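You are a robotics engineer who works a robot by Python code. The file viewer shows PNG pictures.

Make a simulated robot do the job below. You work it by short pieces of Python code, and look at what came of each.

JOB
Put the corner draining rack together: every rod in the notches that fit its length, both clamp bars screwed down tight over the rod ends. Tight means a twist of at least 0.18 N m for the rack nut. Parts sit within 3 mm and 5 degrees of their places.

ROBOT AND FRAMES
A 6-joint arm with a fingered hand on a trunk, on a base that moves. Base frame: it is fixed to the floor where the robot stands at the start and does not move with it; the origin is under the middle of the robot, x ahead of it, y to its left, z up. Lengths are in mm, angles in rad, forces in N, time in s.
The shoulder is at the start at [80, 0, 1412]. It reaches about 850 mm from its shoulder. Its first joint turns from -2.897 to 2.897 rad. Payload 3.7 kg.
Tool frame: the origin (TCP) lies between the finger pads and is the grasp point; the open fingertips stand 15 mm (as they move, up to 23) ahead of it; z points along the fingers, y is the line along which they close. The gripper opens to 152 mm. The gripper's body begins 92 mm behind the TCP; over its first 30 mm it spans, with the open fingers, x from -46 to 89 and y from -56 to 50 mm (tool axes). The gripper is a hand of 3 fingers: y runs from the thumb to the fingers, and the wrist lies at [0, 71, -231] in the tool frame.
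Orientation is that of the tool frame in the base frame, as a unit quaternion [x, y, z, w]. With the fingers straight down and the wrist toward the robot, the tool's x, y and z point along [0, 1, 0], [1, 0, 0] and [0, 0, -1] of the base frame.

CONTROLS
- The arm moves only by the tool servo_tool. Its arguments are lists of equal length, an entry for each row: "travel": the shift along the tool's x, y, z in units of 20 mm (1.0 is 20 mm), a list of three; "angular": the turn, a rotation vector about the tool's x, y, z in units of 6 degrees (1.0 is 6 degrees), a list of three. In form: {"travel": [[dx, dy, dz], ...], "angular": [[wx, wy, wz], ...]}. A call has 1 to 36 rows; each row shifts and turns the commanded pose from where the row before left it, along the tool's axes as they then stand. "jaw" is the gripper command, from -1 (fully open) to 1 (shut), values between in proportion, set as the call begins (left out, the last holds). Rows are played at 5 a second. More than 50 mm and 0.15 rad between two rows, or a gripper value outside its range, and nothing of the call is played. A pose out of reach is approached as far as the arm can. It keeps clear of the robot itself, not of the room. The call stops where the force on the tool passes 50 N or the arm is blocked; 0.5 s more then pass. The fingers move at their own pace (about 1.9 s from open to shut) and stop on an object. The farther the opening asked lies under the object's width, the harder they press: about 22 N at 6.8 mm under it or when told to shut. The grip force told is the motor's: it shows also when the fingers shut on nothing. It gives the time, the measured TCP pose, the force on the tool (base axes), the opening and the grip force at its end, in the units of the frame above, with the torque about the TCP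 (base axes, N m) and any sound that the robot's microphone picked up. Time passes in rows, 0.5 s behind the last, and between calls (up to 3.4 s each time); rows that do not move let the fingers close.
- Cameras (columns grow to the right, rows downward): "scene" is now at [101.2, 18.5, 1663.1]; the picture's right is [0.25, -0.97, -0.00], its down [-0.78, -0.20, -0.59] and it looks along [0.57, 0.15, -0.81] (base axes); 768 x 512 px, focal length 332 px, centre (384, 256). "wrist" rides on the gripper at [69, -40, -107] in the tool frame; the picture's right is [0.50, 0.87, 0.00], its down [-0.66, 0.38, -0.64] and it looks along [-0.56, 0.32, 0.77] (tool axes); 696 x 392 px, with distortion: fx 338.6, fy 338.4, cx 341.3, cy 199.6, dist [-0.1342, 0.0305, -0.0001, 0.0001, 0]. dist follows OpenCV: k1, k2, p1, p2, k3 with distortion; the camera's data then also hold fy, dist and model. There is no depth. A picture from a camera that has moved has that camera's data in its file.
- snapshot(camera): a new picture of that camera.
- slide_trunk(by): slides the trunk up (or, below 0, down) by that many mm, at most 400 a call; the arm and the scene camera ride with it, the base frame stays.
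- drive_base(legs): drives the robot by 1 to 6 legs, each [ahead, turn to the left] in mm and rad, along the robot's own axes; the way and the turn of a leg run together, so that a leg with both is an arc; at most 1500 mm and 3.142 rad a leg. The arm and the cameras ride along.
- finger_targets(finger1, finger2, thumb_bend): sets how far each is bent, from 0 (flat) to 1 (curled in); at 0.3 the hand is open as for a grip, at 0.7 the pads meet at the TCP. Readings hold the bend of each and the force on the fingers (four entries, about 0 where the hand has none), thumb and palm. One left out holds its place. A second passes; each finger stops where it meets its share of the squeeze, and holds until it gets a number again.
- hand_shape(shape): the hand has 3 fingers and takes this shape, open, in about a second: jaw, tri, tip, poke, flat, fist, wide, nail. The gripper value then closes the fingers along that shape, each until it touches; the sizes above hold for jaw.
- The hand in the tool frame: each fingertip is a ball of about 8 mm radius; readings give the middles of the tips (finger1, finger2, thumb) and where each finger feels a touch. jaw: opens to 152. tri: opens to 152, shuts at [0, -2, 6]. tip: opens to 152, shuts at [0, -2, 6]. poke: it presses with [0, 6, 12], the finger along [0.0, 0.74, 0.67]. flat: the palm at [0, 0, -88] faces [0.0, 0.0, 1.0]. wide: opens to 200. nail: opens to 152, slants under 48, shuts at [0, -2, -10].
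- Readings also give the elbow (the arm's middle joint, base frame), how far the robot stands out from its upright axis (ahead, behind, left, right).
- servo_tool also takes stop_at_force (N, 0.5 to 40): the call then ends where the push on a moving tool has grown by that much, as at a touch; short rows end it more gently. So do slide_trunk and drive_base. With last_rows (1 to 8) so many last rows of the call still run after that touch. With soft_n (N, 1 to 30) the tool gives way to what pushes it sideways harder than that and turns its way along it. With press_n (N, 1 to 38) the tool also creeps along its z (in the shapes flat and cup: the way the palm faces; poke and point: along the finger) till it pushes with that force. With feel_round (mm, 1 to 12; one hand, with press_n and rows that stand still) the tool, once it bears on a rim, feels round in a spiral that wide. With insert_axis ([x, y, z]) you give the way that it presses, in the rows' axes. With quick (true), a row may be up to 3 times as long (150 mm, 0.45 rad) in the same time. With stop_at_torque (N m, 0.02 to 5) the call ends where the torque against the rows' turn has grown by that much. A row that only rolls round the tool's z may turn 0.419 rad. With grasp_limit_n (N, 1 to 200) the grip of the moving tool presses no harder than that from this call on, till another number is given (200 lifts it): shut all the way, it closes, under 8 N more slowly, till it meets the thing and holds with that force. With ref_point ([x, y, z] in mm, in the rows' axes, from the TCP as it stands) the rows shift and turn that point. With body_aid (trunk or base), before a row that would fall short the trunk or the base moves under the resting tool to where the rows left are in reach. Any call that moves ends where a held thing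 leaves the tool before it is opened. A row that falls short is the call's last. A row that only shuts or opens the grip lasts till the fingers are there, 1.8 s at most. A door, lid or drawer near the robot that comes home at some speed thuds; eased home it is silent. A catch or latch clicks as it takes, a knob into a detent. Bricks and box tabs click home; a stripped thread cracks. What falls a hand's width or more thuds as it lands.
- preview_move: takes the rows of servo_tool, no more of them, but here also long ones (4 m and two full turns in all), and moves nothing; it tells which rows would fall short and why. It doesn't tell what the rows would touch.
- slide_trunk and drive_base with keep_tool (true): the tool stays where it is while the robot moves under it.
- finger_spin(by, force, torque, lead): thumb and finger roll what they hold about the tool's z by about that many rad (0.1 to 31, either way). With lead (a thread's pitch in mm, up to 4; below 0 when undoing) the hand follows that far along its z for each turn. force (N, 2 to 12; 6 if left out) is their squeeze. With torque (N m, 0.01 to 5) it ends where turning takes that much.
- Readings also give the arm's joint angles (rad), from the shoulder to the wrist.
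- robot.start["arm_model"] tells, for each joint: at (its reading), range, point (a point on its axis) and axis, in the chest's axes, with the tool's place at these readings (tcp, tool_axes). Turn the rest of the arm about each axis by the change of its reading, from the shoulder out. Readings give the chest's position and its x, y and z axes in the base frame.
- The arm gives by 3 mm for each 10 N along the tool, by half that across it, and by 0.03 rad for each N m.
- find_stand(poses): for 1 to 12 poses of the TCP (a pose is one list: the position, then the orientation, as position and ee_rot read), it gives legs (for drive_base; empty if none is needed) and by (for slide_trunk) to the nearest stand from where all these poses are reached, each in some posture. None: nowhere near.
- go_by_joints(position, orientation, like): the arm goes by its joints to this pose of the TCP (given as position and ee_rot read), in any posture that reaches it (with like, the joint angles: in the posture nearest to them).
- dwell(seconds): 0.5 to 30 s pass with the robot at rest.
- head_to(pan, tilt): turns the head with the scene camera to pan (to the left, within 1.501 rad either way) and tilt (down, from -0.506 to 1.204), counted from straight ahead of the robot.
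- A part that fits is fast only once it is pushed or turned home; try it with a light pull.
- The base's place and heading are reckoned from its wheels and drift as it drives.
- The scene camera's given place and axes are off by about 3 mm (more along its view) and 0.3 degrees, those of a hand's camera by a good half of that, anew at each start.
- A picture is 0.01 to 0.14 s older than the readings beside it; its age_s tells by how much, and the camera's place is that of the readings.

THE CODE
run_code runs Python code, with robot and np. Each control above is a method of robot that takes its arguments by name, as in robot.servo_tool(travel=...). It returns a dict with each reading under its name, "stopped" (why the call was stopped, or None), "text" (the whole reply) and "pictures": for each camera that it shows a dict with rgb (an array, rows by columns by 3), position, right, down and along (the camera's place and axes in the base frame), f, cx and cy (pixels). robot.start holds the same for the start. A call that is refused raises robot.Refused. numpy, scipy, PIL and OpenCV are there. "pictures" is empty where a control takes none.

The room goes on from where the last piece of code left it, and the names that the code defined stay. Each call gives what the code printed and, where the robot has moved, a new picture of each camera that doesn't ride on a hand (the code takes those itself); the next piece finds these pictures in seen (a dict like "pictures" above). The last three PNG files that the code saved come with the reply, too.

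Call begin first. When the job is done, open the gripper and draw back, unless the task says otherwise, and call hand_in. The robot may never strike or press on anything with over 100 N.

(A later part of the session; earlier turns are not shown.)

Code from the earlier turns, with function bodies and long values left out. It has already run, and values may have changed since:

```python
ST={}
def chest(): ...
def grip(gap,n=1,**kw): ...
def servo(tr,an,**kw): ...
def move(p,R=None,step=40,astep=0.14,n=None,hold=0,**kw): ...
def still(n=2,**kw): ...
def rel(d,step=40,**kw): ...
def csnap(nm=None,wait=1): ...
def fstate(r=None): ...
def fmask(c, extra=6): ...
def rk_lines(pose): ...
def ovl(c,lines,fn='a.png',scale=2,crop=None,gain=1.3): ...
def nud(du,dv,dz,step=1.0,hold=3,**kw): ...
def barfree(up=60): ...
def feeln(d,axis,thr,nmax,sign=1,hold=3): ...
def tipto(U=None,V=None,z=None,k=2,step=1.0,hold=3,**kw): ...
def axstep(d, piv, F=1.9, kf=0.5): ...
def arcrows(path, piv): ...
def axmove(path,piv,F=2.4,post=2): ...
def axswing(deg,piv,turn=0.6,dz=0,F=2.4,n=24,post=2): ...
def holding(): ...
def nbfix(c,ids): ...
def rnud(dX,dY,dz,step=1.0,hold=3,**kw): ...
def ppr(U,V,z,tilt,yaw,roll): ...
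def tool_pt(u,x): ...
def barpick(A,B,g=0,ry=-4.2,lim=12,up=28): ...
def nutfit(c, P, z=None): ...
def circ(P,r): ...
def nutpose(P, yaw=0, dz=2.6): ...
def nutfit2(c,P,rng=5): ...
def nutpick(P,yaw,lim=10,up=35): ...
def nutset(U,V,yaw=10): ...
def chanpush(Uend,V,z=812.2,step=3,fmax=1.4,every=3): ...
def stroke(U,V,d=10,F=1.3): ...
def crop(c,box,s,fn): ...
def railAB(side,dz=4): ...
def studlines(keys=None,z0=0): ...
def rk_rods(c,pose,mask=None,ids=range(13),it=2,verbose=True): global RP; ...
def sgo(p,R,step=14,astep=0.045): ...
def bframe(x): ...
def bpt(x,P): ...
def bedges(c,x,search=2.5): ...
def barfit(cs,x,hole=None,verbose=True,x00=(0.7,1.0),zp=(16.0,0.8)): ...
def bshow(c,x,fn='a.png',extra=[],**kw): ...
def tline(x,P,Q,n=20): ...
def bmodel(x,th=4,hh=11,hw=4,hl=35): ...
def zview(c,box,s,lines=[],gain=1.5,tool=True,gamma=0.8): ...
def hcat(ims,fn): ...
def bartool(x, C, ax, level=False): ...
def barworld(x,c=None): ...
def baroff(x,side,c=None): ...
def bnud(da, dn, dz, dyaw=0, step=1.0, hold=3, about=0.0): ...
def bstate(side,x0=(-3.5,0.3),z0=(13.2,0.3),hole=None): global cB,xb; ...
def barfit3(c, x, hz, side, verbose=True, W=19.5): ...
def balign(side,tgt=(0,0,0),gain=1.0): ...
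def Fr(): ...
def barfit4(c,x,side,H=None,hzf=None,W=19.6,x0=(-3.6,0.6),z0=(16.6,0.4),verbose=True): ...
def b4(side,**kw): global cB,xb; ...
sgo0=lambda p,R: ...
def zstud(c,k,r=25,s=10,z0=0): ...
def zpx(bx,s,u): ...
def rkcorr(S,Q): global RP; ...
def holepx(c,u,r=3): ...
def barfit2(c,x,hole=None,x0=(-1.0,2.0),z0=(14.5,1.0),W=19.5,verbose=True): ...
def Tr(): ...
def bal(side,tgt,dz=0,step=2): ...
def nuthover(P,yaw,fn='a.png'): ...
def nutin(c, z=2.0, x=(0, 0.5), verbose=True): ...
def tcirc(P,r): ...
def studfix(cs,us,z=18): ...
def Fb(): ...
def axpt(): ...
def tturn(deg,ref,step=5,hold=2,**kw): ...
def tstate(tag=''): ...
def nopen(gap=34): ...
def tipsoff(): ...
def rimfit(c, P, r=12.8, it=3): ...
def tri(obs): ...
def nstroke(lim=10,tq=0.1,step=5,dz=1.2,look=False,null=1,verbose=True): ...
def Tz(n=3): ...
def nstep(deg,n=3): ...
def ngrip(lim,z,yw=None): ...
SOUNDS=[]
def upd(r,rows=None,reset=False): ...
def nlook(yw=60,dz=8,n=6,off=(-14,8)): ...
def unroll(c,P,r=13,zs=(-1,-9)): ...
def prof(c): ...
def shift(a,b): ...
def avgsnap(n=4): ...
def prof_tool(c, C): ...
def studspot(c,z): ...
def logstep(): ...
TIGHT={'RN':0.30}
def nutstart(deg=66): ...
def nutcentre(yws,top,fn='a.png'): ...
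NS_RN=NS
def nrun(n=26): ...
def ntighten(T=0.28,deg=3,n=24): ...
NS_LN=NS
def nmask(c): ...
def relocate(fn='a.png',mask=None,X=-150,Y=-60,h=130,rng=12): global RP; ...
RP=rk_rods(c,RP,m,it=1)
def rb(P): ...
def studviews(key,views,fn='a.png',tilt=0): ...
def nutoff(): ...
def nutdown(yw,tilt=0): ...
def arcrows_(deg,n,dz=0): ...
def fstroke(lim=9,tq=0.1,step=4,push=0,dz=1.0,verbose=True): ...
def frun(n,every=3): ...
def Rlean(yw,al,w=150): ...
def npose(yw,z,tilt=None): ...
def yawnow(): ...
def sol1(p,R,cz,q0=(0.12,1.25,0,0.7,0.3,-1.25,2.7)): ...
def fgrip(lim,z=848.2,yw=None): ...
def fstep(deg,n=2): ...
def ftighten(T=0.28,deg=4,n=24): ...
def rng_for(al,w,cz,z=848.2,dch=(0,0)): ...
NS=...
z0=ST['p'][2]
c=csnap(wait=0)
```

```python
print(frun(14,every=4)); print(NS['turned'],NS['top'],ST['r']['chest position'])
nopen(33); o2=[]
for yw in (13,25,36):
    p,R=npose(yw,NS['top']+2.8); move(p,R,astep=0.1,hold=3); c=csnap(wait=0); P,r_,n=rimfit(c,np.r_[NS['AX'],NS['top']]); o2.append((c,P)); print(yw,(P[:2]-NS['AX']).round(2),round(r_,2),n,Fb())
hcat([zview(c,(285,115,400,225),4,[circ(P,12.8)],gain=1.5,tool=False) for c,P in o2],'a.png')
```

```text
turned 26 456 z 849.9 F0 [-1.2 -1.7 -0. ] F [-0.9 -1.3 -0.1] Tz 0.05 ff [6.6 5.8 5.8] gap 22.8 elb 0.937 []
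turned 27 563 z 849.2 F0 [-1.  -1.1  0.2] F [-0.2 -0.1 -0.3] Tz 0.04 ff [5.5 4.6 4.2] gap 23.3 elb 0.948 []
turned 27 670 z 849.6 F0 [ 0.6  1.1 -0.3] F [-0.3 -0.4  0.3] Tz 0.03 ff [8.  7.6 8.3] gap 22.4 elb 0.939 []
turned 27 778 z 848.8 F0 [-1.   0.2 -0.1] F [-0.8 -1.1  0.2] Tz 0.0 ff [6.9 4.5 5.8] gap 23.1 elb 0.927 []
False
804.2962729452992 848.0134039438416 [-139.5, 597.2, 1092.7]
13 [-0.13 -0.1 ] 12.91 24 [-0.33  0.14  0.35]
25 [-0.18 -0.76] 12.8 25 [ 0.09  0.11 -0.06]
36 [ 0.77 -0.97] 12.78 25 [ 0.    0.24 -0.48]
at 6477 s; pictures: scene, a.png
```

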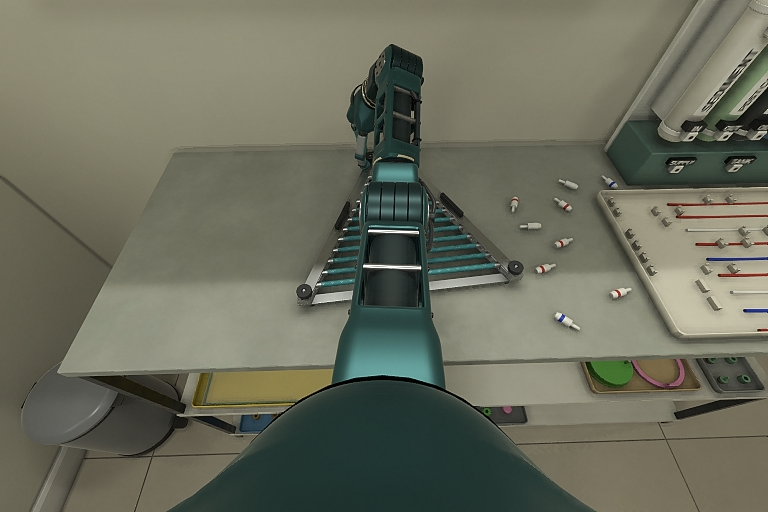

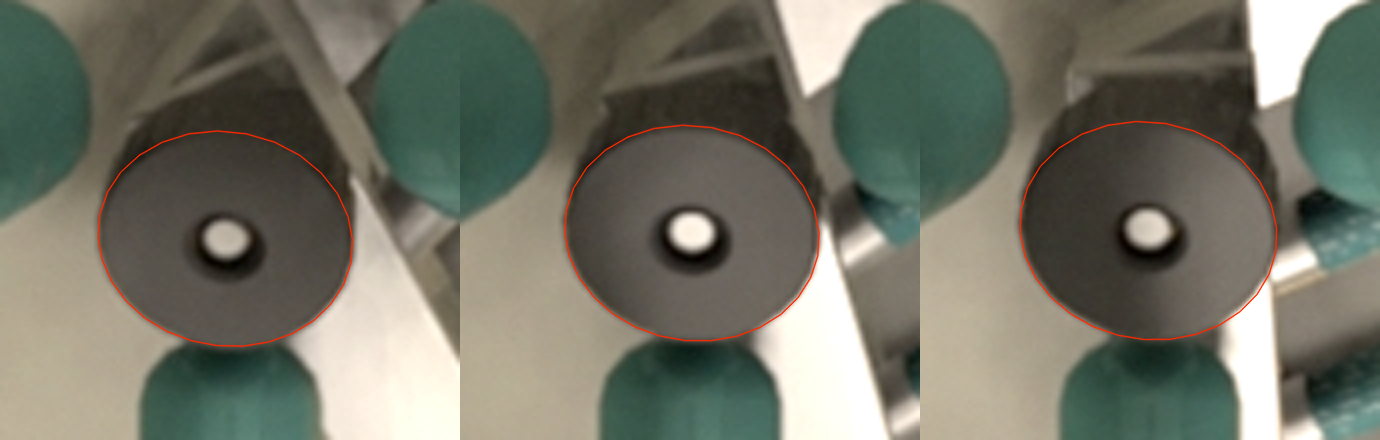

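```python
NS['AX']=NS['AX']+[0.0,-0.25]
print(frun(14,every=3)); print(NS['turned'],NS['top'],ST['r']['chest position'])
```

```text
turned 27 831 z 849.5 F0 [1.  0.8 0.1] F [0.1 0.1 0.2] Tz 0.04 ff [7.7 7.9 8. ] gap 23.0 elb 0.951 []
turned 27 911 z 849.0 F0 [0.  0.9 1.4] F [0.  2.7 0.1] Tz 0.04 ff [7.5 7.8 9.6] gap 21.1 elb 0.942 []
turned 26 990 z 848.6 F0 [-0.5  0.9  1. ] F [-0.8  0.6  0.3] Tz 0.02 ff [8.6 8.1 8.9] gap 21.6 elb 0.939 []
turned 27 1071 z 848.8 F0 [-1.  1.  2.] F [-2.6 -0.2  0.4] Tz 0.05 ff [8.9 9.9 8.5] gap 21.0 elb 0.913 []
turned 26 1152 z 848.6 F0 [-0.3  0.   1.9] F [-0.   1.5  1.8] Tz 0.06 ff [7.9 8.7 9.2] gap 20.5 elb 0.923 []
False
1177.7595403034118 846.9760059789579 [-139.4, 597.4, 1092.2]
at 6603 s; pictures: scene
```

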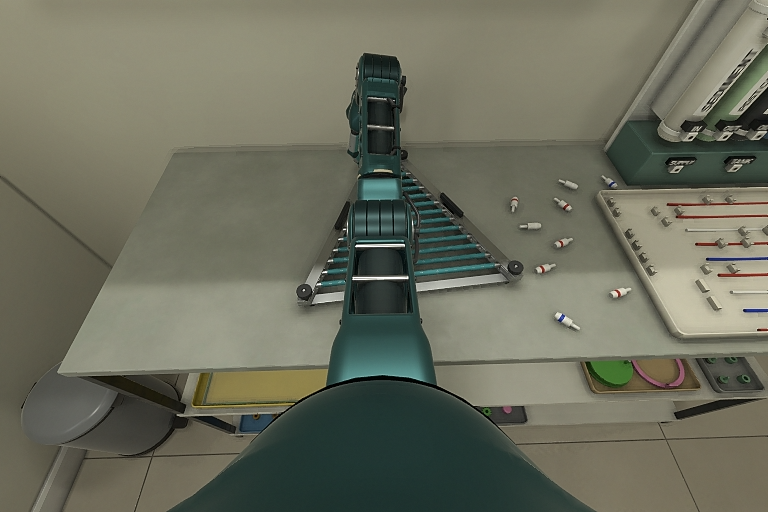

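```python
NS['w']=65; NS['y0']=36; NS['zmin']=848.4
nopen(31); p,R=npose(NS['y0'],850); move(p,R,astep=0.12,hold=2); print(ST['r']['joint angles'],Fb())
print(frun(12,every=2)); print(NS['turned'],NS['top'],ST['r']['chest position'])
```

```text
[0.054, 1.253, 0.0, 0.649, 0.524, -1.3, 2.473] [-0.1   0.38 -0.06]
turned 23 1201 z 848.5 F0 [-0.2 -0.3 -0.1] F [-1.2 -0.9 -0.1] Tz 0.0 ff [8.  6.8 6.6] gap 22.6 elb 0.89 []
turned 23 1247 z 848.3 F0 [0.5 0.5 1.2] F [1.  0.8 1.1] Tz 0.01 ff [8.5 9.1 9.4] gap 19.4 elb 0.894 []
turned 23 1292 z 847.9 F0 [-1.   0.   1.1] F [-2.2 -0.4 -0.1] Tz 0.01 ff [8.4 8.4 6.4] gap 23.1 elb 0.871 []
turned 23 1338 z 847.5 F0 [ 0.8 -0.4  0.1] F [-0.8 -0.6 -0.1] Tz 0.02 ff [7.9 7.1 7.9] gap 22.2 elb 0.894 []
turned 23 1384 z 848.0 F0 [1.1 0.6 0.3] F [-0.6  0.2 -0.2] Tz 0.0 ff [5.8 5.7 6.3] gap 20.8 elb 0.878 []
turned 23 1430 z 847.9 F0 [ 0.2 -0.8  0. ] F [0.  0.8 0.2] Tz 0.03 ff [7.5 5.9 9. ] gap 21.0 elb 0.908 []
False
1452.6524147107418 846.2124146611595 [-139.0, 597.5, 1093.1]
at 6710 s; pictures: scene
```

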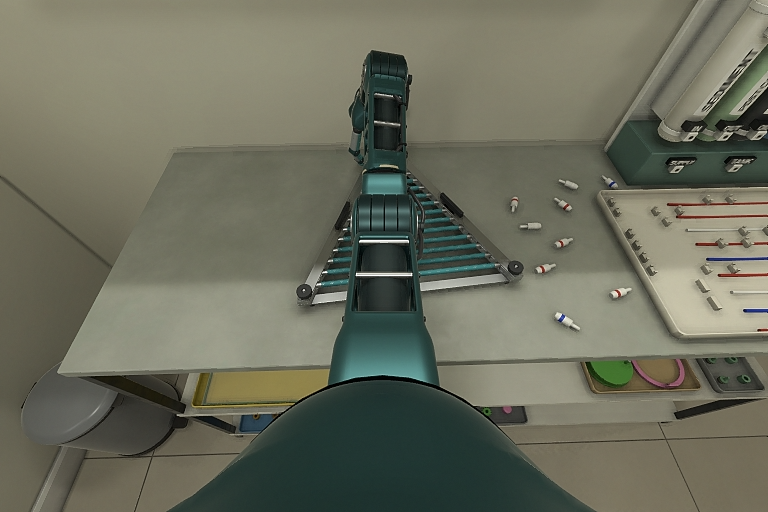

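```python
print(frun(8,every=1)); print(NS['turned'],NS['top'],ST['r']['chest position'])
```

```text
turned 23 1475 z 847.8 F0 [ 0.3  0.5 -0.1] F [ 1.4  0.5 -0.4] Tz 0.02 ff [7.2 6.6 8.2] gap 20.0 elb 0.887 []
turned 23 1498 z 848.4 F0 [0.6 0.7 0.2] F [ 1.2 -0.1  0.6] Tz 0.08 ff [6.6 6.  7.3] gap 20.7 elb 0.894 []
turned 23 1521 z 848.7 F0 [ 0.  -1.4  0.7] F [-2.5  0.2 -0.4] Tz 0.08 ff [8.7 8.9 7.6] gap 15.3 elb 0.892 []
turned 23 1544 z 848.2 F0 [ 0.4 -0.7  0. ] F [-1.  -1.   0.1] Tz 0.09 ff [7.2 6.9 5.8] gap 18.7 elb 0.873 []
turned 12 1556 z 848.0 F0 [ 0.4 -0.4  0. ] F [2.8 0.7 0. ] Tz 0.05 ff [8.5 5.6 8.6] gap 21.4 elb 0.819 ['stopped in row 4: the torque grew by the amount asked; the commanded pose is now the measured one']
z 848.4 F [2.8, 0.7, 0.0] T [-0.03, -0.01, 0.05] gap 21.4 ff 9.1 [8.5, 5.6, 0.0, 0.1, 8.6, 0.0] [[14.6, 8.9, 6.2], [-13.4, 8.4, 4.7], [-0.3, -18.5, 5.8]] [[11.0, 6.8, 5.9], [-10.9, 6.2, 4.7], [0.9, -12.6, 5.4]] stopped in row 4: the torque grew by the amount asked; the commanded pose is now the measured one ['stopped in row 4: the torque grew by the amount asked; the commanded pose is now the measured one']
turned 14 1571 z 848.3 F0 [-0.2 -0.1  1.6] F [-0.5  0.   0.6] Tz 0.08 ff [8.  8.  8.6] gap 15.4 elb 0.822 ['stopped in row 6: the torque grew by the amount asked; the commanded pose is now the measured one']
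z 848.3 F [-0.5, 0.0, 0.6] T [0.0, 0.01, 0.08] gap 15.4 ff 8.8 [8.0, 8.0, 0.1, 0.0, 8.6, 0.1] [[11.6, 7.6, 4.5], [-12.9, 7.7, 5.9], [0.7, -15.7, 5.7]] [[10.2, 5.3, 5.0], [-11.7, 5.6, 6.6], [0.4, -13.2, 5.9]] stopped in row 6: the torque grew by the amount asked; the commanded pose is now the measured one ['stopped in row 6: the torque grew by the amount asked; the commanded pose is now the measured one']
True
1570.7420682234708 845.8843878458464 [-138.1, 597.3, 1093.3]
at 6765 s; pictures: scene
```

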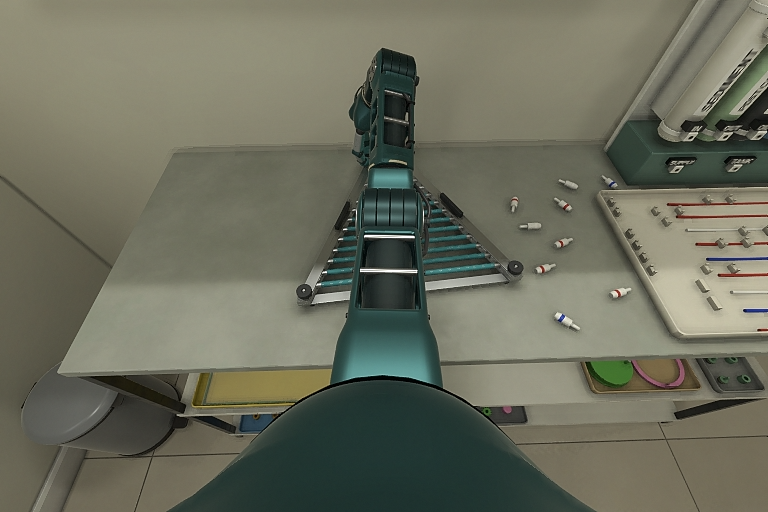

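```python
for j in range(3):
    fgrip(22); still(3); ts=ftighten()
    if np.mean(ts[-2:])>0.27: break
print(ST['r']['chest position'],SOUNDS)
```

```text
z 848.4 F [1.04, 1.07, 0.04] T [0.03, -0.02, -0.08] gap 19.1 ff 21.5 [17.7, 18.1, 0.0, 0.0, 19.6, 0.1] [[12.7, 6.4, 4.2], [-12.7, 6.9, 3.9], [-0.2, -14.3, 5.4]] [[11.5, 6.3, 5.4], [-11.4, 6.9, 3.9], [0.4, -12.6, 5.1]]  []
yaw 32.0 Tz 0.061 F [ 2.   1.  -1.6] ff [17.1 16.5 19.6] gap 18.5 []
yaw 28.2 Tz 0.09 F [-1.4 -0.2 -0.1] ff [18.3 18.  19.2] gap 17.9 []
yaw 24.3 Tz 0.095 F [-0.9  1.6 -0.4] ff [17.5 18.7 19.6] gap 17.8 []
yaw 20.3 Tz 0.12 F [ 2.5  0.9 -0.2] ff [18.8 17.9 21.5] gap 18.4 []
yaw 16.4 Tz 0.12 F [ 1.7  1.9 -1. ] ff [17.9 18.3 20.6] gap 18.4 []
yaw 12.4 Tz 0.095 F [-0.9  0.2  0.1] ff [19.6 19.3 18.9] gap 18.1 []
z 848.7 F [-0.84, -0.08, 0.72] T [-0.03, 0.01, 0.08] gap 18.1 ff 22.4 [19.6, 19.3, 0.1, 0.0, 18.9, 0.0] [[13.0, 7.5, 4.4], [-13.0, 7.7, 4.7], [0.3, -14.2, 4.9]] [[10.6, 6.7, 5.0], [-11.0, 5.8, 5.3], [-0.5, -12.5, 5.1]]  []
z 848.9 F [0.36, -2.95, 5.07] T [-0.07, -0.03, 0.03] gap 17.1 ff 21.9 [21.4, 19.2, 0.0, 0.0, 18.7, 0.0] [[13.1, 7.4, 5.3], [-10.7, 7.0, 5.2], [0.0, -15.3, 5.5]] [[10.5, 6.4, 5.9], [-9.9, 5.9, 5.0], [-0.5, -13.0, 4.5]]  []
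yaw 32.0 Tz 0.136 F [-0.2 -1.   3.2] ff [21.  20.  18.9] gap 17.1 []
yaw 28.1 Tz 0.186 F [-0.7 -0.9  4.3] ff [21.5 20.3 19.3] gap 17.1 []
yaw 24.1 Tz 0.171 F [ 1.7 -0.3  3.7] ff [21.4 19.4 20.2] gap 17.1 []
yaw 20.1 Tz 0.152 F [ 0.5 -1.3  4.9] ff [21.8 19.9 19.7] gap 17.1 []
yaw 16.0 Tz 0.171 F [ 0.9 -1.   4.6] ff [21.5 20.  20.2] gap 17.1 []
yaw 12.2 Tz 0.155 F [-0.1 -0.3  4.7] ff [21.4 20.7 19.7] gap 17.1 []
z 849.1 F [-0.89, -0.14, 4.97] T [-0.03, 0.02, 0.16] gap 17.1 ff 22.3 [21.4, 20.7, 0.0, 0.1, 19.7, 0.1] [[13.1, 7.4, 5.3], [-12.4, 7.8, 5.0], [0.0, -15.3, 5.5]] [[10.8, 7.2, 5.3], [-9.9, 6.1, 4.7], [-0.4, -13.6, 4.9]]  []
z 848.4 F [1.09, -0.71, 0.68] T [-0.05, 0.0, 0.0] gap 16.2 ff 22.3 [20.2, 18.7, 0.0, 0.0, 20.3, 0.0] [[13.1, 7.6, 4.7], [-12.2, 6.7, 3.6], [0.1, -13.6, 4.7]] [[12.2, 7.0, 5.5], [-10.0, 5.4, 4.0], [0.3, -13.4, 4.9]]  []
yaw 31.6 Tz 0.011 F [ 0.5 -0.2  0.5] ff [20.3 19.9 20.4] gap 16.2 []
yaw 27.7 Tz 0.012 F [ 1.  -0.2  0.6] ff [20.3 19.9 20.9] gap 16.1 []
yaw 23.8 Tz 0.116 F [ 3.4  0.6 -0. ] ff [20.1 18.6 22.3] gap 16.1 []
yaw 19.9 Tz 0.222 F [ 1.9 -0.1 -3.8] ff [20.6 19.1 21.9] gap 16.2 []
yaw 15.9 Tz 0.236 F [ 1.7  0.3 -1.8] ff [21.  19.3 22.2] gap 16.3 []
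yaw 11.9 Tz 0.238 F [ 2.   0.3 -1.4] ff [20.8 19.3 22.4] gap 16.3 []
z 848.2 F [3.01, 0.71, -1.39] T [-0.02, 0.0, 0.24] gap 16.3 ff 22.2 [20.8, 19.3, 0.1, 0.0, 22.4, 0.1] [[13.9, 7.0, 5.5], [-12.2, 6.7, 3.6], [0.2, -15.3, 6.3]] [[10.9, 7.4, 5.1], [-10.5, 6.1, 4.2], [0.4, -13.4, 4.8]]  []
[-137.6, 596.5, 1093.5] []
at 6843 s; pictures: scene
```

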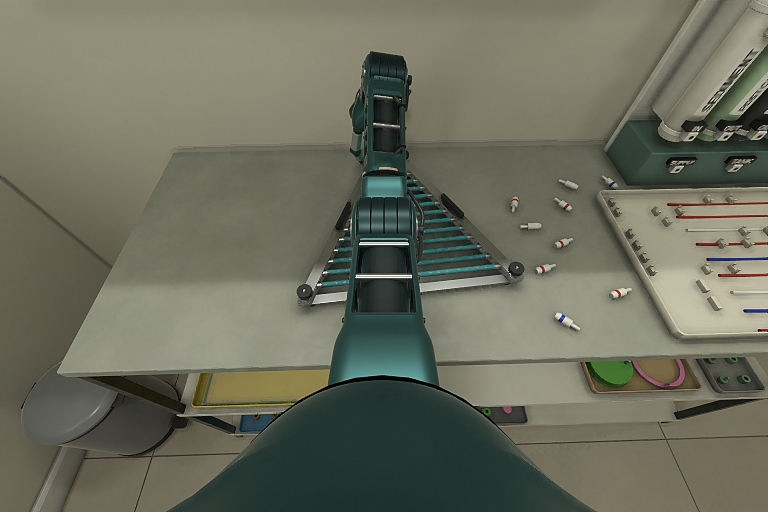

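```python
nopen(31); NS['y0']=33
p,R=npose(33,849.5); move(p,R,astep=0.12,hold=2); print(ST['p'][2],Fb())
for k in range(3):
    nud(0,0,-0.8,hold=3); print(ST['p'][2].round(1),Fb())
    if Fb()[2]>0.8: break
zl=ST['p'][2]+(0.5 if Fb()[2]>0.8 else 0)
fgrip(22,z=max(zl,847.0)); still(3); ts=ftighten()
```

```text
849.0455522461799 [ 0.01  0.56 -0.24]
848.1 [-0.32 -0.1   0.08]
847.6 [-0.03  0.15  0.33]
847.5 [-0.73  0.22  1.91]
z 855.2 F [1.35, 3.2, 9.81] T [0.22, -0.25, 0.1] gap 14.2 ff 22.2 [22.3, 19.6, 0.0, 0.1, 57.6, 0.0] [[17.2, 10.3, 6.6], [-12.8, 7.3, 7.0], [0.6, -5.7, 1.4]] [[14.8, 8.7, 6.7], [-8.2, 10.2, 13.0], [2.1, -6.6, 8.4]]  []
yaw 29.3 Tz 0.128 F [ 1.9  3.7 10. ] ff [23.7 18.3 39.7] gap 14.0 []
yaw 25.4 Tz 0.167 F [ 1.3  1.9 10.2] ff [24.5 20.2 30.5] gap 13.7 []
yaw 21.4 Tz 0.166 F [ 1.3  0.1 10. ] ff [25.3 21.  27.7] gap 13.6 []
yaw 17.6 Tz 0.183 F [3.4 0.9 9.6] ff [24.9 21.8 26.5] gap 13.2 []
yaw 13.5 Tz 0.183 F [1.6 0.5 9.9] ff [25.1 22.3 25.5] gap 13.5 []
z 855.1 F [1.65, 0.51, 10.24] T [0.2, 0.07, 0.18] gap 13.5 ff 21.8 [25.1, 22.3, 0.0, 0.0, 25.5, 0.1] [[16.5, 10.8, 7.0], [-13.1, 7.1, 7.7], [-0.2, -5.0, 0.0]] [[15.3, 9.5, 7.9], [-9.0, 11.6, 15.2], [1.0, -4.4, 9.1]]  []
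at 6868 s; pictures: scene
```

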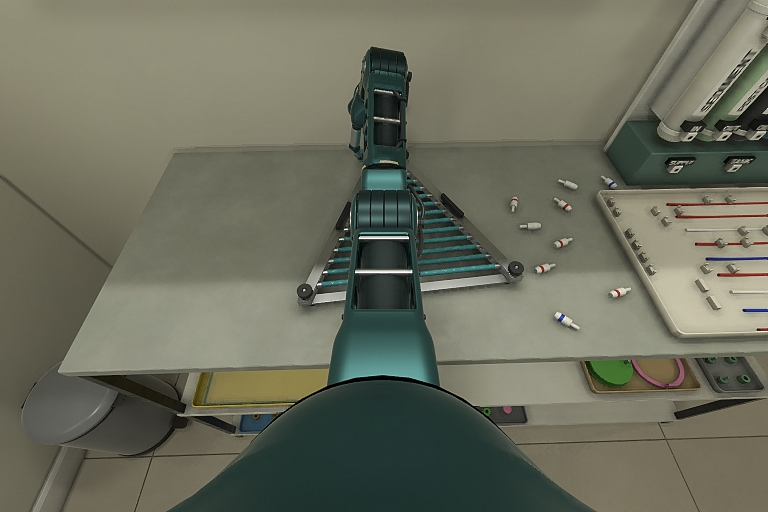

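```python
c0=csnap(wait=0)
still(3,grasp_limit_n=2); nud(0,0,4,hold=1); grip(33); still(2); fstate()
o2=[]
for yw in (13,25,34):
    p,R=npose(yw,856); move(p,R,astep=0.1,hold=3); c=csnap(wait=0); P,r_,n=rimfit(c,np.r_[NS['AX'],845.8]); o2.append((c,P)); print(yw,(P[:2]-NS['AX']).round(2),round(r_,2),n,Fb())
hcat([zview(c0,(285,100,400,225),3,[],gain=1.5)]+[zview(c,(285,100,400,225),3,[circ(P,12.8)],gain=1.5,tool=False) for c,P in o2],'a.png'); print(SOUNDS)
```

```text
z 855.2 F [0.15, 0.59, 0.4] T [0.03, 0.0, 0.0] gap 32.8 ff 0.1 [0.1, 0.1, 0.0, 0.0, 0.0, 0.0] [[22.4, 13.1, 5.9], [-22.0, 12.1, 6.2], [0.3, -24.5, 6.8]] None  []
13 [-0.03 -3.07] 12.93 26 [-0.38 -0.02 -0.1 ]
25 [-0.56 -2.71] 12.94 25 [-0.05 -0.03 -0.27]
34 [-0.16 -2.48] 12.99 24 [ 0.01  0.13 -0.06]
[]
at 6876 s; pictures: scene, a.png
```

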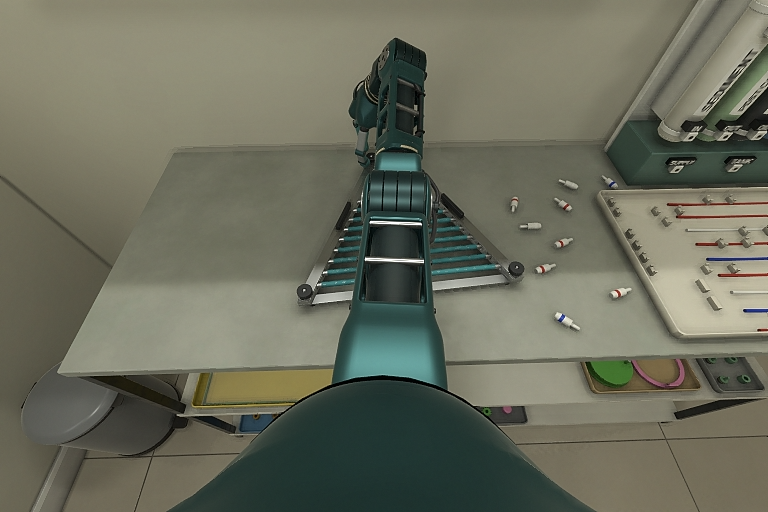

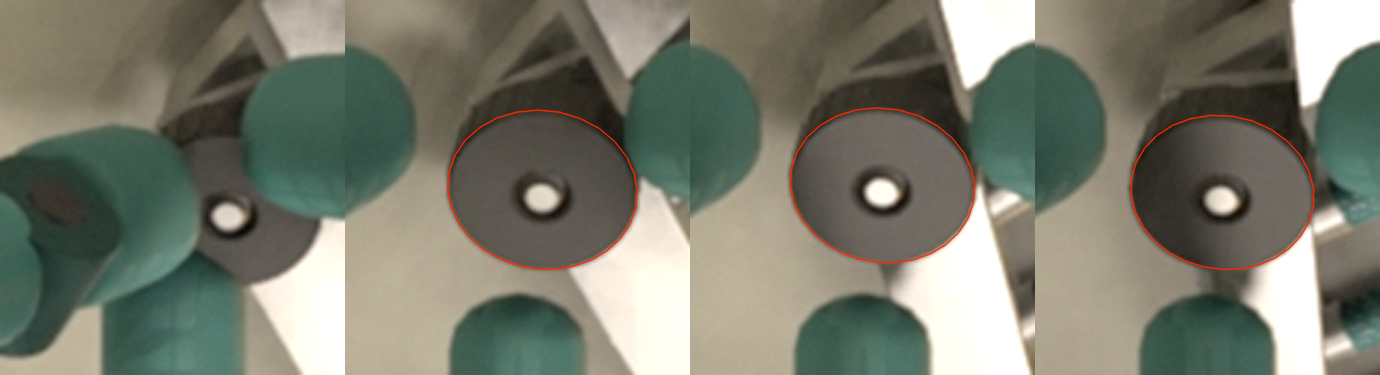

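```python
NS['AX']=NS['AX']+[-0.25,-2.5]; NS['tilt']=2.5; NS['w']=80; NS['y0']=29
p,R=npose(29,848); cch,Ach=chest(); print(sol1(p,R,cch[2]))
def fgrip2(z=848.0,lim=22):
    if ST['r']['finger_force']>1: nopen(31)
    p,R=npose(NS['y0'],max(z,ST['p'][2]) if ST['p'][2]>z+2 else z); move(p,R,astep=0.1,hold=2)
    p,R=npose(NS['y0'],z); move(p,R,step=2,hold=3)
    for k in range(2):
        e=p-ST['p']
        if np.abs(e).max()>0.5 and Fb()[2]<0.8: rel(e,hold=3)
    print('open',(ST['p']-p).round(1),Fb())
    still(6,jaw=1,grasp_limit_n=8); still(2)
    F=Fb()*[1,1,0]
    if np.linalg.norm(F)>1.5: rel(0.22*F,hold=2)
    fstate()
    if ST['p'][2]>z+1.5 or Fb()[2]>3: print('rides'); return False
    still(6,jaw=1,grasp_limit_n=lim); still(4); fstate()
    return ST['p'][2]<z+2 and Fb()[2]<4.5
if fgrip2(): ts=ftighten(deg=3)
```

```text
(np.float64(0.68), np.float64(2.61))
open [-0.2  0.1 -0.4] [0.2  0.06 0.23]
z 847.7 F [0.37, -0.63, -0.33] T [0.0, -0.06, 0.01] gap 20.2 ff 5.9 [5.2, 3.4, 0.0, 0.1, 5.2, 0.1] [[15.7, 8.2, 6.7], [-12.7, 6.6, 4.9], [-0.5, -19.5, 6.1]] [[10.5, 6.9, 6.2], [-9.2, 4.9, 5.1], [0.0, -13.8, 5.4]]  []
z 847.8 F [1.36, -0.43, 0.03] T [0.03, 0.02, 0.05] gap 21.0 ff 21.7 [20.0, 17.6, 0.1, 0.0, 21.0, 0.1] [[15.1, 9.2, 5.2], [-12.0, 6.3, 5.2], [-0.1, -16.6, 5.0]] [[12.3, 6.2, 4.8], [-10.3, 5.7, 5.6], [0.4, -13.8, 5.0]]  []
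yaw 25.9 Tz 0.114 F [1.7 0.5 0. ] ff [20.3 16.8 23.6] gap 20.7 []
yaw 23.0 Tz 0.135 F [-1.1 -0.   0. ] ff [19.6 16.4 24.4] gap 20.5 []
yaw 20.1 Tz 0.162 F [-1.4  1.8  0.1] ff [19.8 16.9 26.3] gap 20.4 []
yaw 17.3 Tz 0.191 F [-1.1  2.3 -0.2] ff [19.6 16.6 26.9] gap 20.5 []
yaw 14.4 Tz 0.221 F [-1.8  2.4  0.2] ff [19.2 16.1 26.7] gap 21.6 []
z 847.3 F [-1.55, 2.19, 0.03] T [-0.04, 0.06, 0.24] gap 21.6 ff 21.7 [19.2, 16.1, 0.0, 0.1, 26.7, 0.0] [[15.1, 9.2, 5.2], [-10.9, 5.9, 5.1], [0.0, -18.2, 4.9]] [[12.1, 6.2, 4.6], [-9.1, 3.8, 4.5], [0.8, -15.1, 5.1]]  []
at 6897 s; pictures: scene
```

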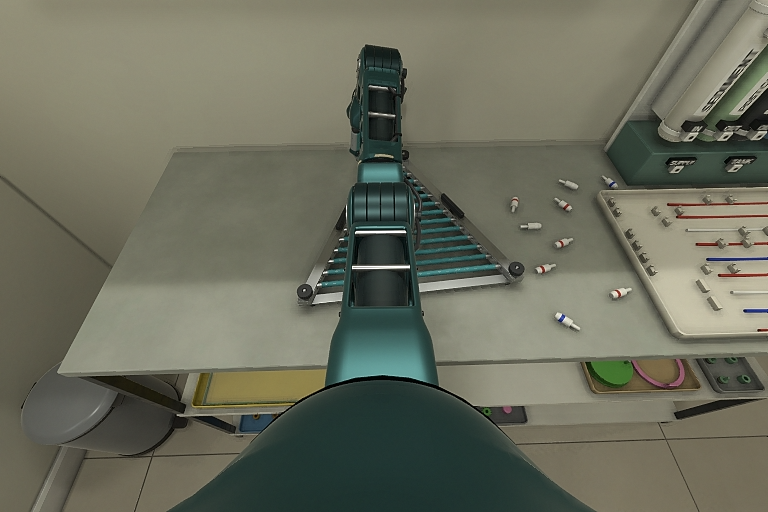

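```python
print(tipsoff(),(ST['R']@np.r_[tipsoff(),0]).round(1))
nopen(33); o2=[]
for yw in (14,24,32):
    p,R=npose(yw,851); move(p,R,astep=0.1,hold=3); c=csnap(wait=0); P,r_,n=rimfit(c,np.r_[NS['AX'],845.8]); o2.append(P[:2]-NS['AX']); print(yw,(P[:2]-NS['AX']).round(2),round(r_,2),n,Fb(),ST['r']['joint angles'][3])
NS['AX']=NS['AX']+0.8*np.mean(o2,0); NS['y0']=33; NS['y1']=10.5; NS['tilt']=3
if fgrip2(): ts=ftighten(deg=3)
print(ST['r']['joint angles'])
```

```text
[ 3.0524768  -2.11133333] [ 3.1 -2.1  0. ]
14 [-0.27 -0.89] 12.86 24 [ 0.2  -0.06 -0.38] 0.791
24 [-0.34 -0.99] 12.86 25 [-0.32 -0.21 -0.19] 0.71
32 [-0.73 -0.94] 12.83 24 [ 0.18 -0.14 -0.02] 0.644
open [-0.3 -0.4  0. ] [ 0.22 -0.36 -0.15]
z 848.6 F [0.81, 0.11, 0.11] T [0.01, -0.05, -0.02] gap 20.6 ff 7.9 [7.8, 5.3, 0.0, 0.0, 8.4, 0.1] [[15.0, 8.7, 6.3], [-14.1, 9.3, 4.8], [0.0, -19.4, 6.5]] [[11.0, 6.0, 5.9], [-9.8, 7.2, 4.0], [-0.8, -13.0, 6.5]]  []
z 848.6 F [1.86, 0.1, -0.13] T [-0.04, 0.0, -0.07] gap 20.9 ff 22.2 [21.1, 17.5, 0.0, 0.0, 22.2, 0.1] [[14.6, 9.3, 5.0], [-14.8, 7.5, 4.9], [-0.3, -16.9, 5.1]] [[11.1, 5.7, 5.5], [-10.7, 7.3, 5.0], [-0.5, -13.3, 5.3]]  []
yaw 30.1 Tz 0.071 F [ 2.7  0.1 -0.1] ff [20.8 16.6 22.3] gap 20.9 []
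yaw 27.4 Tz 0.144 F [ 0.9  1.4 -0.2] ff [19.5 19.2 22.2] gap 21.1 []
yaw 24.4 Tz 0.168 F [ 1.2  0.9 -0.1] ff [19.7 18.9 22.1] gap 21.3 []
yaw 21.6 Tz 0.175 F [-0.2  0.2 -0.3] ff [19.6 19.2 19.7] gap 21.2 []
yaw 18.6 Tz 0.199 F [ 1.9  0.3 -0. ] ff [19.7 18.8 20.9] gap 21.2 []
yaw 15.6 Tz 0.19 F [ 0.2 -0.4 -0.2] ff [19.7 19.3 19.3] gap 21.5 []
yaw 12.5 Tz 0.238 F [ 1.9  0.8 -1.6] ff [18.6 18.8 21. ] gap 21.4 []
yaw 9.6 Tz 0.22 F [-1.3  1.6 -1.5] ff [19.1 20.1 19.2] gap 21.5 []
z 849.0 F [-1.42, 0.81, -0.75] T [-0.02, 0.06, 0.2] gap 21.5 ff 22.4 [19.1, 20.1, 0.1, 0.0, 19.2, 0.0] [[15.4, 7.8, 6.0], [-15.4, 8.3, 5.7], [0.5, -18.4, 5.5]] [[10.3, 6.4, 5.4], [-11.0, 5.8, 6.4], [0.0, -13.2, 4.8]]  []
[-0.017, 1.173, 0.0, 0.843, 0.131, -1.272, 2.986]
at 6933 s; pictures: scene
```

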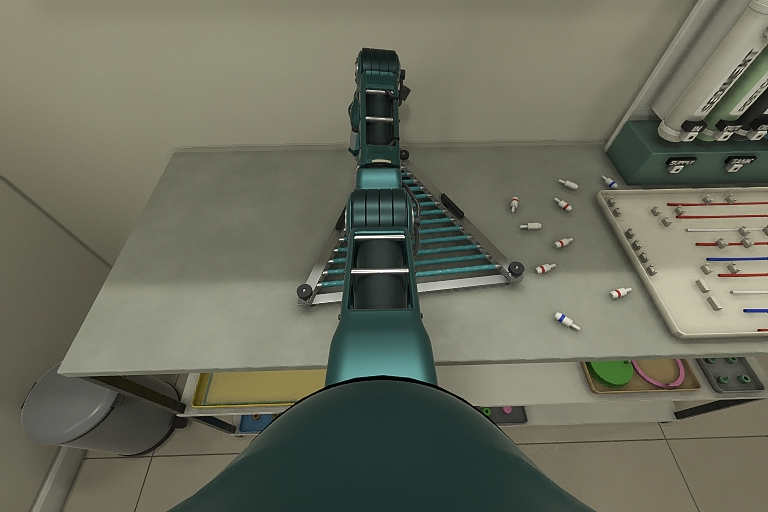

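```python
NS['y1']=11
for j in range(2):
    nopen(33); o2=[]
    for yw in (18,32):
        p,R=npose(yw,851); move(p,R,astep=0.1,hold=3); c=csnap(wait=0); P,r_,n=rimfit(c,np.r_[NS['AX'],845.8]); o2.append(P[:2]-NS['AX'])
    print(np.round(o2,1)); NS['AX']=NS['AX']+0.7*np.mean(o2,0)
    if fgrip2(z=847.7): ts=ftighten(deg=3)
    if np.mean(ts[-2:])>0.265: break
print(SOUNDS)
```

```text
[[ 0.1  0.6]
 [-0.5  0.5]]
open [-0.  -0.2  0.3] [0.09 0.47 0.18]
z 848.4 F [-2.09, 0.43, -0.21] T [0.0, -0.03, 0.03] gap 20.4 ff 7.6 [4.8, 5.8, 0.0, 0.0, 6.4, 0.0] [[15.4, 8.3, 4.3], [-13.1, 7.1, 4.8], [-0.5, -16.7, 5.1]] [[11.9, 6.8, 5.3], [-10.2, 5.3, 4.8], [0.5, -13.2, 5.6]]  []
z 847.7 F [-3.7, 1.4, -0.04] T [-0.01, 0.03, 0.03] gap 20.3 ff 21.5 [17.2, 17.1, 0.1, 0.0, 20.6, 0.0] [[13.9, 7.8, 5.8], [-11.3, 7.3, 3.7], [0.3, -16.0, 4.5]] [[12.0, 5.2, 5.0], [-10.1, 5.1, 4.0], [-0.7, -13.7, 5.5]]  []
yaw 30.4 Tz 0.12 F [-3.2  1.7 -0.3] ff [17.1 18.  21.9] gap 20.4 []
yaw 27.4 Tz 0.108 F [-0.6  1.4  0.1] ff [19.4 16.1 21.2] gap 20.5 []
yaw 24.4 Tz 0.145 F [-1.1  3.   0.3] ff [20.2 15.8 20.4] gap 20.2 []
yaw 21.5 Tz 0.145 F [-1.2  2.8 -0.3] ff [20.8 15.4 21. ] gap 20.0 []
yaw 18.4 Tz 0.156 F [-0.7  2.5 -0.1] ff [21.3 15.  20.3] gap 20.4 []
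yaw 15.6 Tz 0.186 F [-0.6  2.7  0. ] ff [21.3 14.4 19.9] gap 20.3 []
yaw 12.5 Tz 0.194 F [1.7 0.9 0. ] ff [21.3 11.9 19.6] gap 20.5 []
z 847.5 F [2.0, 0.17, 0.18] T [-0.03, -0.02, 0.19] gap 20.5 ff 21.9 [21.3, 11.9, 0.1, 0.1, 19.6, 0.1] [[16.0, 8.5, 5.5], [-10.9, 5.4, 4.4], [0.1, -16.1, 5.2]] [[13.7, 7.3, 5.0], [-8.1, 4.7, 4.3], [0.2, -12.8, 5.3]]  []
[[ 0.9 -0.5]
 [ 0.1 -0.2]]
open [-0.3  0.6  0.4] [-0.7   0.43  1.84]
z 848.9 F [-1.06, 0.29, 5.71] T [-0.06, 0.06, 0.17] gap 15.5 ff 5.1 [3.0, 4.2, 0.0, 0.1, 4.2, 0.0] [[14.5, 7.7, 5.9], [-12.5, 7.5, 5.4], [-0.2, -14.6, 6.0]] [[11.0, 7.2, 6.0], [-10.3, 5.8, 6.3], [-0.4, -13.0, 6.3]]  []
rides
[]
at 6977 s; pictures: scene
```

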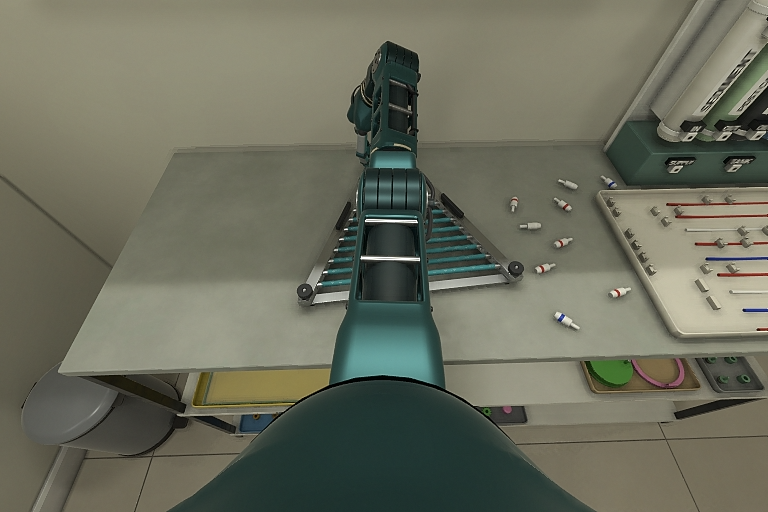

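```python
def fquick(tq=0.33,step=3):
    ya=yawnow(); deg=ya-NS['y1']; n=int(np.ceil(deg/step)); tr,an=arcrows_(deg,n,0); T0=ST['r']['ft_torque'][2]
    r=servo(tr,an,stop_at_torque=tq); T1=r['ft_torque'][2]; F=r['force']; ts=[Tz(1) for k in range(3)]
    print('turned',round(ya-yawnow(),1),'T0',T0,'T',T1,np.round(ts,3),'F',F,Fb(),'z',ST['p'][2].round(1),r['stopped']); fstate(); return T1,ts
nopen(33); nud(0,0,2,hold=1); NS['y0']=31; NS['w']=70
if fgrip2(z=848.2): fquick()
print(SOUNDS)
```

```text
open [ 0.  -0.  -0.1] [-0.83  0.75  2.8 ]
z 848.6 F [-0.67, -0.64, 1.77] T [-0.02, 0.0, 0.01] gap 17.1 ff 5.2 [4.3, 4.7, 0.1, 0.1, 4.1, 0.0] [[13.1, 7.9, 6.1], [-13.2, 8.2, 6.5], [-0.2, -15.2, 5.6]] [[10.7, 5.5, 5.8], [-11.2, 5.4, 5.9], [0.7, -13.1, 5.3]]  []
z 848.5 F [-0.43, -0.09, -1.12] T [0.0, 0.0, 0.02] gap 16.2 ff 15.7 [13.4, 13.5, 0.0, 0.0, 12.9, 0.0] [[13.3, 7.5, 5.3], [-12.3, 7.3, 5.7], [0.2, -14.8, 5.3]] [[10.7, 6.1, 5.6], [-11.2, 6.0, 5.4], [-0.8, -13.3, 4.8]]  []
turned 8.3 T0 0.02 T 0.3 [0.26 0.26 0.22] F [-0.4, -0.7, -0.9] [ 0.07  0.55 -0.12] z 847.8 stopped in row 4: the torque grew by the amount asked; the commanded pose is now the measured one
z 848.4 F [0.07, 0.55, -0.12] T [-0.02, -0.02, 0.22] gap 16.1 ff 22.0 [20.3, 20.1, 0.0, 0.0, 20.2, 0.0] [[13.3, 7.5, 5.3], [-12.3, 7.3, 5.7], [0.2, -14.8, 5.3]] [[11.5, 6.4, 4.9], [-11.3, 5.8, 4.8], [0.0, -13.0, 4.2]]  []
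[]
at 6991 s; pictures: scene
```

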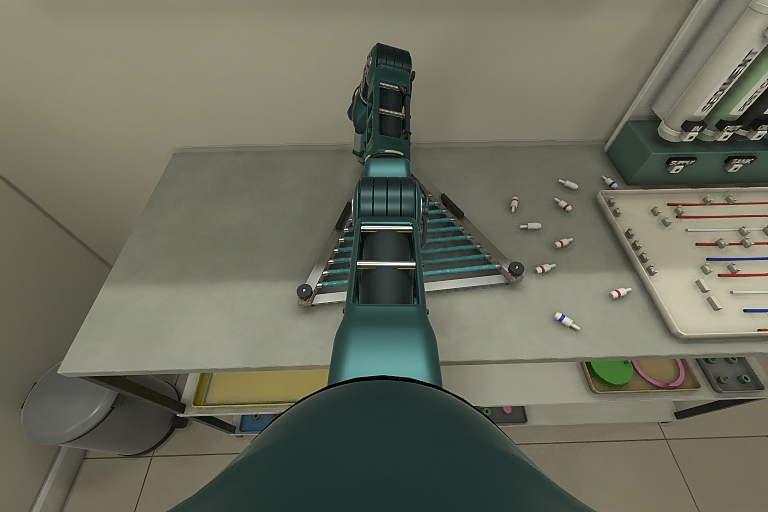

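```python
ts=[]
for k in range(2):
    ts.append(fstep(2.5))
    if ts[-1]>0.32: break
fstate(); print(SOUNDS)
```

```text
yaw 20.2 Tz 0.225 F [-0.3  0.  -0.4] ff [20.6 20.2 20.4] gap 16.1 []
yaw 17.9 Tz 0.27 F [-0.1  1.4  0.1] ff [20.  20.7 21.3] gap 16.1 []
z 848.4 F [-0.46, 1.99, -0.08] T [0.0, 0.02, 0.26] gap 16.1 ff 22.1 [20.0, 20.7, 0.0, 0.1, 21.3, 0.0] [[13.3, 7.5, 5.3], [-12.3, 7.3, 5.7], [0.2, -14.8, 5.3]] [[10.8, 7.5, 4.9], [-10.7, 6.4, 5.6], [0.0, -12.9, 4.8]]  []
[]
at 6995 s; pictures: scene
```

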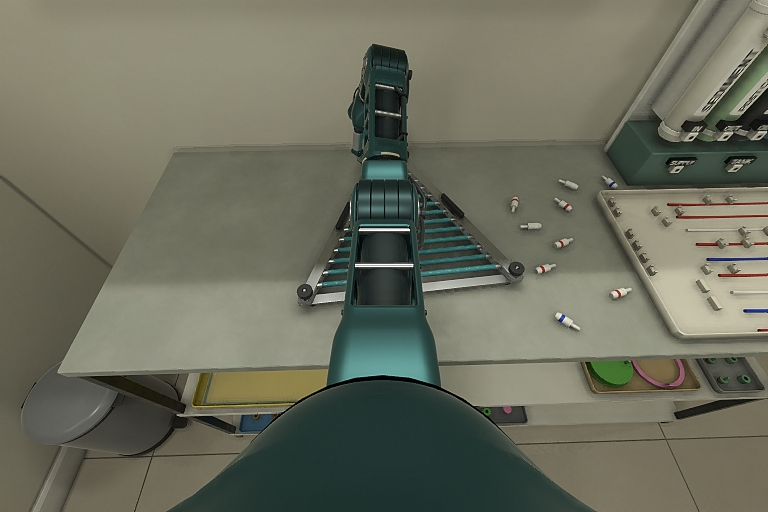

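```python
for k in range(2):
    ts.append(fstep(3))
    if ts[-1]>0.31: break
fstate(); print(SOUNDS,ts)
```

```text
yaw 14.8 Tz 0.295 F [-0.6  0.4 -0. ] ff [21.7 20.5 20.9] gap 16.4 []
yaw 11.9 Tz 0.31 F [ 0.2 -0.7  0.6] ff [21.9 20.4 21.3] gap 16.2 []
z 848.3 F [-0.2, 0.29, 0.05] T [0.01, -0.04, 0.32] gap 16.2 ff 22.4 [21.9, 20.4, 0.0, 0.0, 21.3, 0.0] [[13.3, 7.5, 5.3], [-12.3, 7.3, 5.7], [0.2, -14.8, 5.3]] [[11.2, 6.7, 5.1], [-10.3, 5.7, 5.5], [-0.2, -13.5, 5.3]]  []
[] [0.22485241988586085, 0.2697917690500004, 0.2947899645790454, 0.3099436282356526]
at 6999 s; pictures: scene
```

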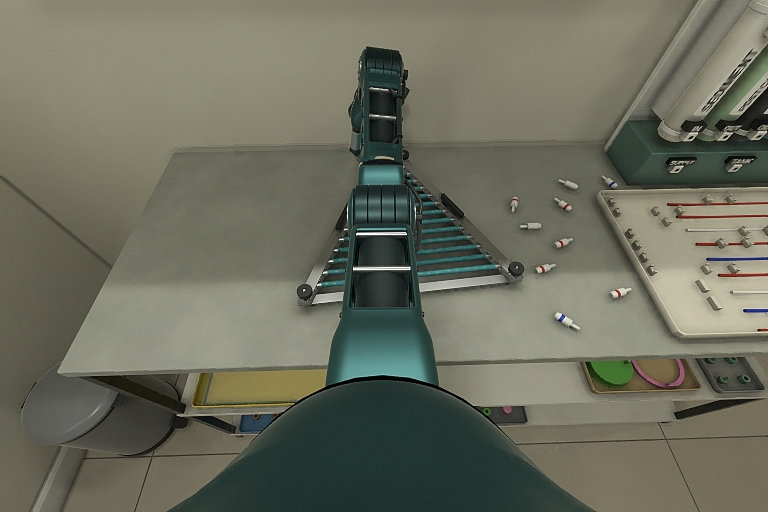

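```python
TIGHT['LF']=0.31; NS_LF=dict(NS)
nopen(33); fstate(); rel([0,0,12],step=4,hold=1); rel([0,0,45],step=12,hold=2); fstate()
c,m=relocate(); RP0=RP.copy(); m=fmask(c,6); rk_rods(c,RP,m); print(RP-RP0)
ovl(c,rk_lines(RP)+studlines(z0=4),'a.png',gain=1.2)
print(NS_RN,NS_LN)
```

```text
z 848.3 F [0.12, 0.81, 0.1] T [0.0, -0.02, -0.02] gap 30.6 ff 0.0 [0.0, 0.0, 0.0, 0.1, 0.1, 0.0] [[21.6, 11.6, 7.7], [-23.1, 12.6, 7.6], [0.2, -24.6, 7.3]] None  []
z 905.3 F [-0.41, 0.18, 0.07] T [0.04, 0.0, 0.01] gap 30.6 ff 0.1 [0.1, 0.1, 0.0, 0.0, 0.0, 0.1] [[21.6, 11.6, 7.7], [-23.1, 12.6, 7.6], [0.2, -24.6, 7.3]] None  []
38 [-1.8771 -1.6467 -0.0069] res 0.39
38 [-0.007   0.0048  0.    ] res 0.39
[-1.45145356 -2.0344109  -0.00691795  0.        ]
{'AX': array([341.7905409 , 409.42753676]), 'top': np.float64(846.1051149867719), 'turned': np.float64(1539.6085115289575), 'y0': 85, 'y1': 15, 'pitch': 1.0, 'c': {'position': array([408.43560329, 451.56468087, 956.84885564]), 'right': array([ 0.53107295, -0.84731165, -0.00494798]), 'down': array([-0.64954122, -0.41085156,  0.6397634 ]), 'along': array([-0.54411187, -0.33654712, -0.76855599]), 'f': 338.6, 'cx': 341.3, 'cy': 199.6, 'fy': 338.4, 'dist': array([-1.342e-01,  3.050e-02, -1.000e-04,  1.000e-04,  0.000e+00]), 'model': 'radial', 'age_s': 0.114, 'rgb': array([[[ 97, 152, 146],
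        [ 95, 150, 144],
        [ 93, 150, 143],
        ...,
        [ 97,  90,  73],
        [ 98,  90,  73],
        [ 98,  90,  74]],

       [[ 95, 152, 145],
        [100, 156, 149],
        [100, 156, 147],
        ...,
        [ 98,  90,  73],
        [ 98,  91,  74],
        [ 98,  91,  73]],

       [[ 86, 147, 140],
        [ 90, 149, 141],
        [ 95, 152, 143],
        ...,
        [ 98,  90,  72],
        [ 98,  89,  73],
        [ 98,  90,  74]],

       ...,

       [[162, 149, 127],
        [162, 148, 126],
        [164, 150, 129],
        ...,
        [170, 150, 124],
        [173, 154, 127],
        [174, 155, 128]],

       [[163, 149, 128],
        [163, 150, 128],
        [164, 150, 129],
        ...,
        [151, 131, 104],
        [155, 136, 109],
        [156, 138, 111]],

       [[164, 150, 129],
        [163, 149, 129],
        [165, 151, 130],
        ...,
        [145, 126,  99],
        [146, 127, 100],
        [145, 126, 100]]], shape=(392, 696, 3), dtype=uint8), 'tp': array([341.01272619, 410.11984636, 849.24206526]), 'tR': array([[ 0.99933391,  0.03645271,  0.0017157 ],
       [ 0.03643995, -0.99931163,  0.00695744],
       [ 0.00196814, -0.00689029, -0.99997432]]), 'tips': array([[ 21. ,  11.5,   7.5],
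       [-21.1,  11.9,   6.3],
       [  0. , -23.7,   5.5]])}, 'zmin': 849.5} {'AX': array([259.09229121, 776.66185342]), 'top': np.float64(846.0604865395923), 'turned': np.float64(1559.2248457467665), 'y0': 138, 'y1': 63, 'pitch': 1.0, 'zmin': 849.2}
at 7010 s; pictures: scene, a.png
```

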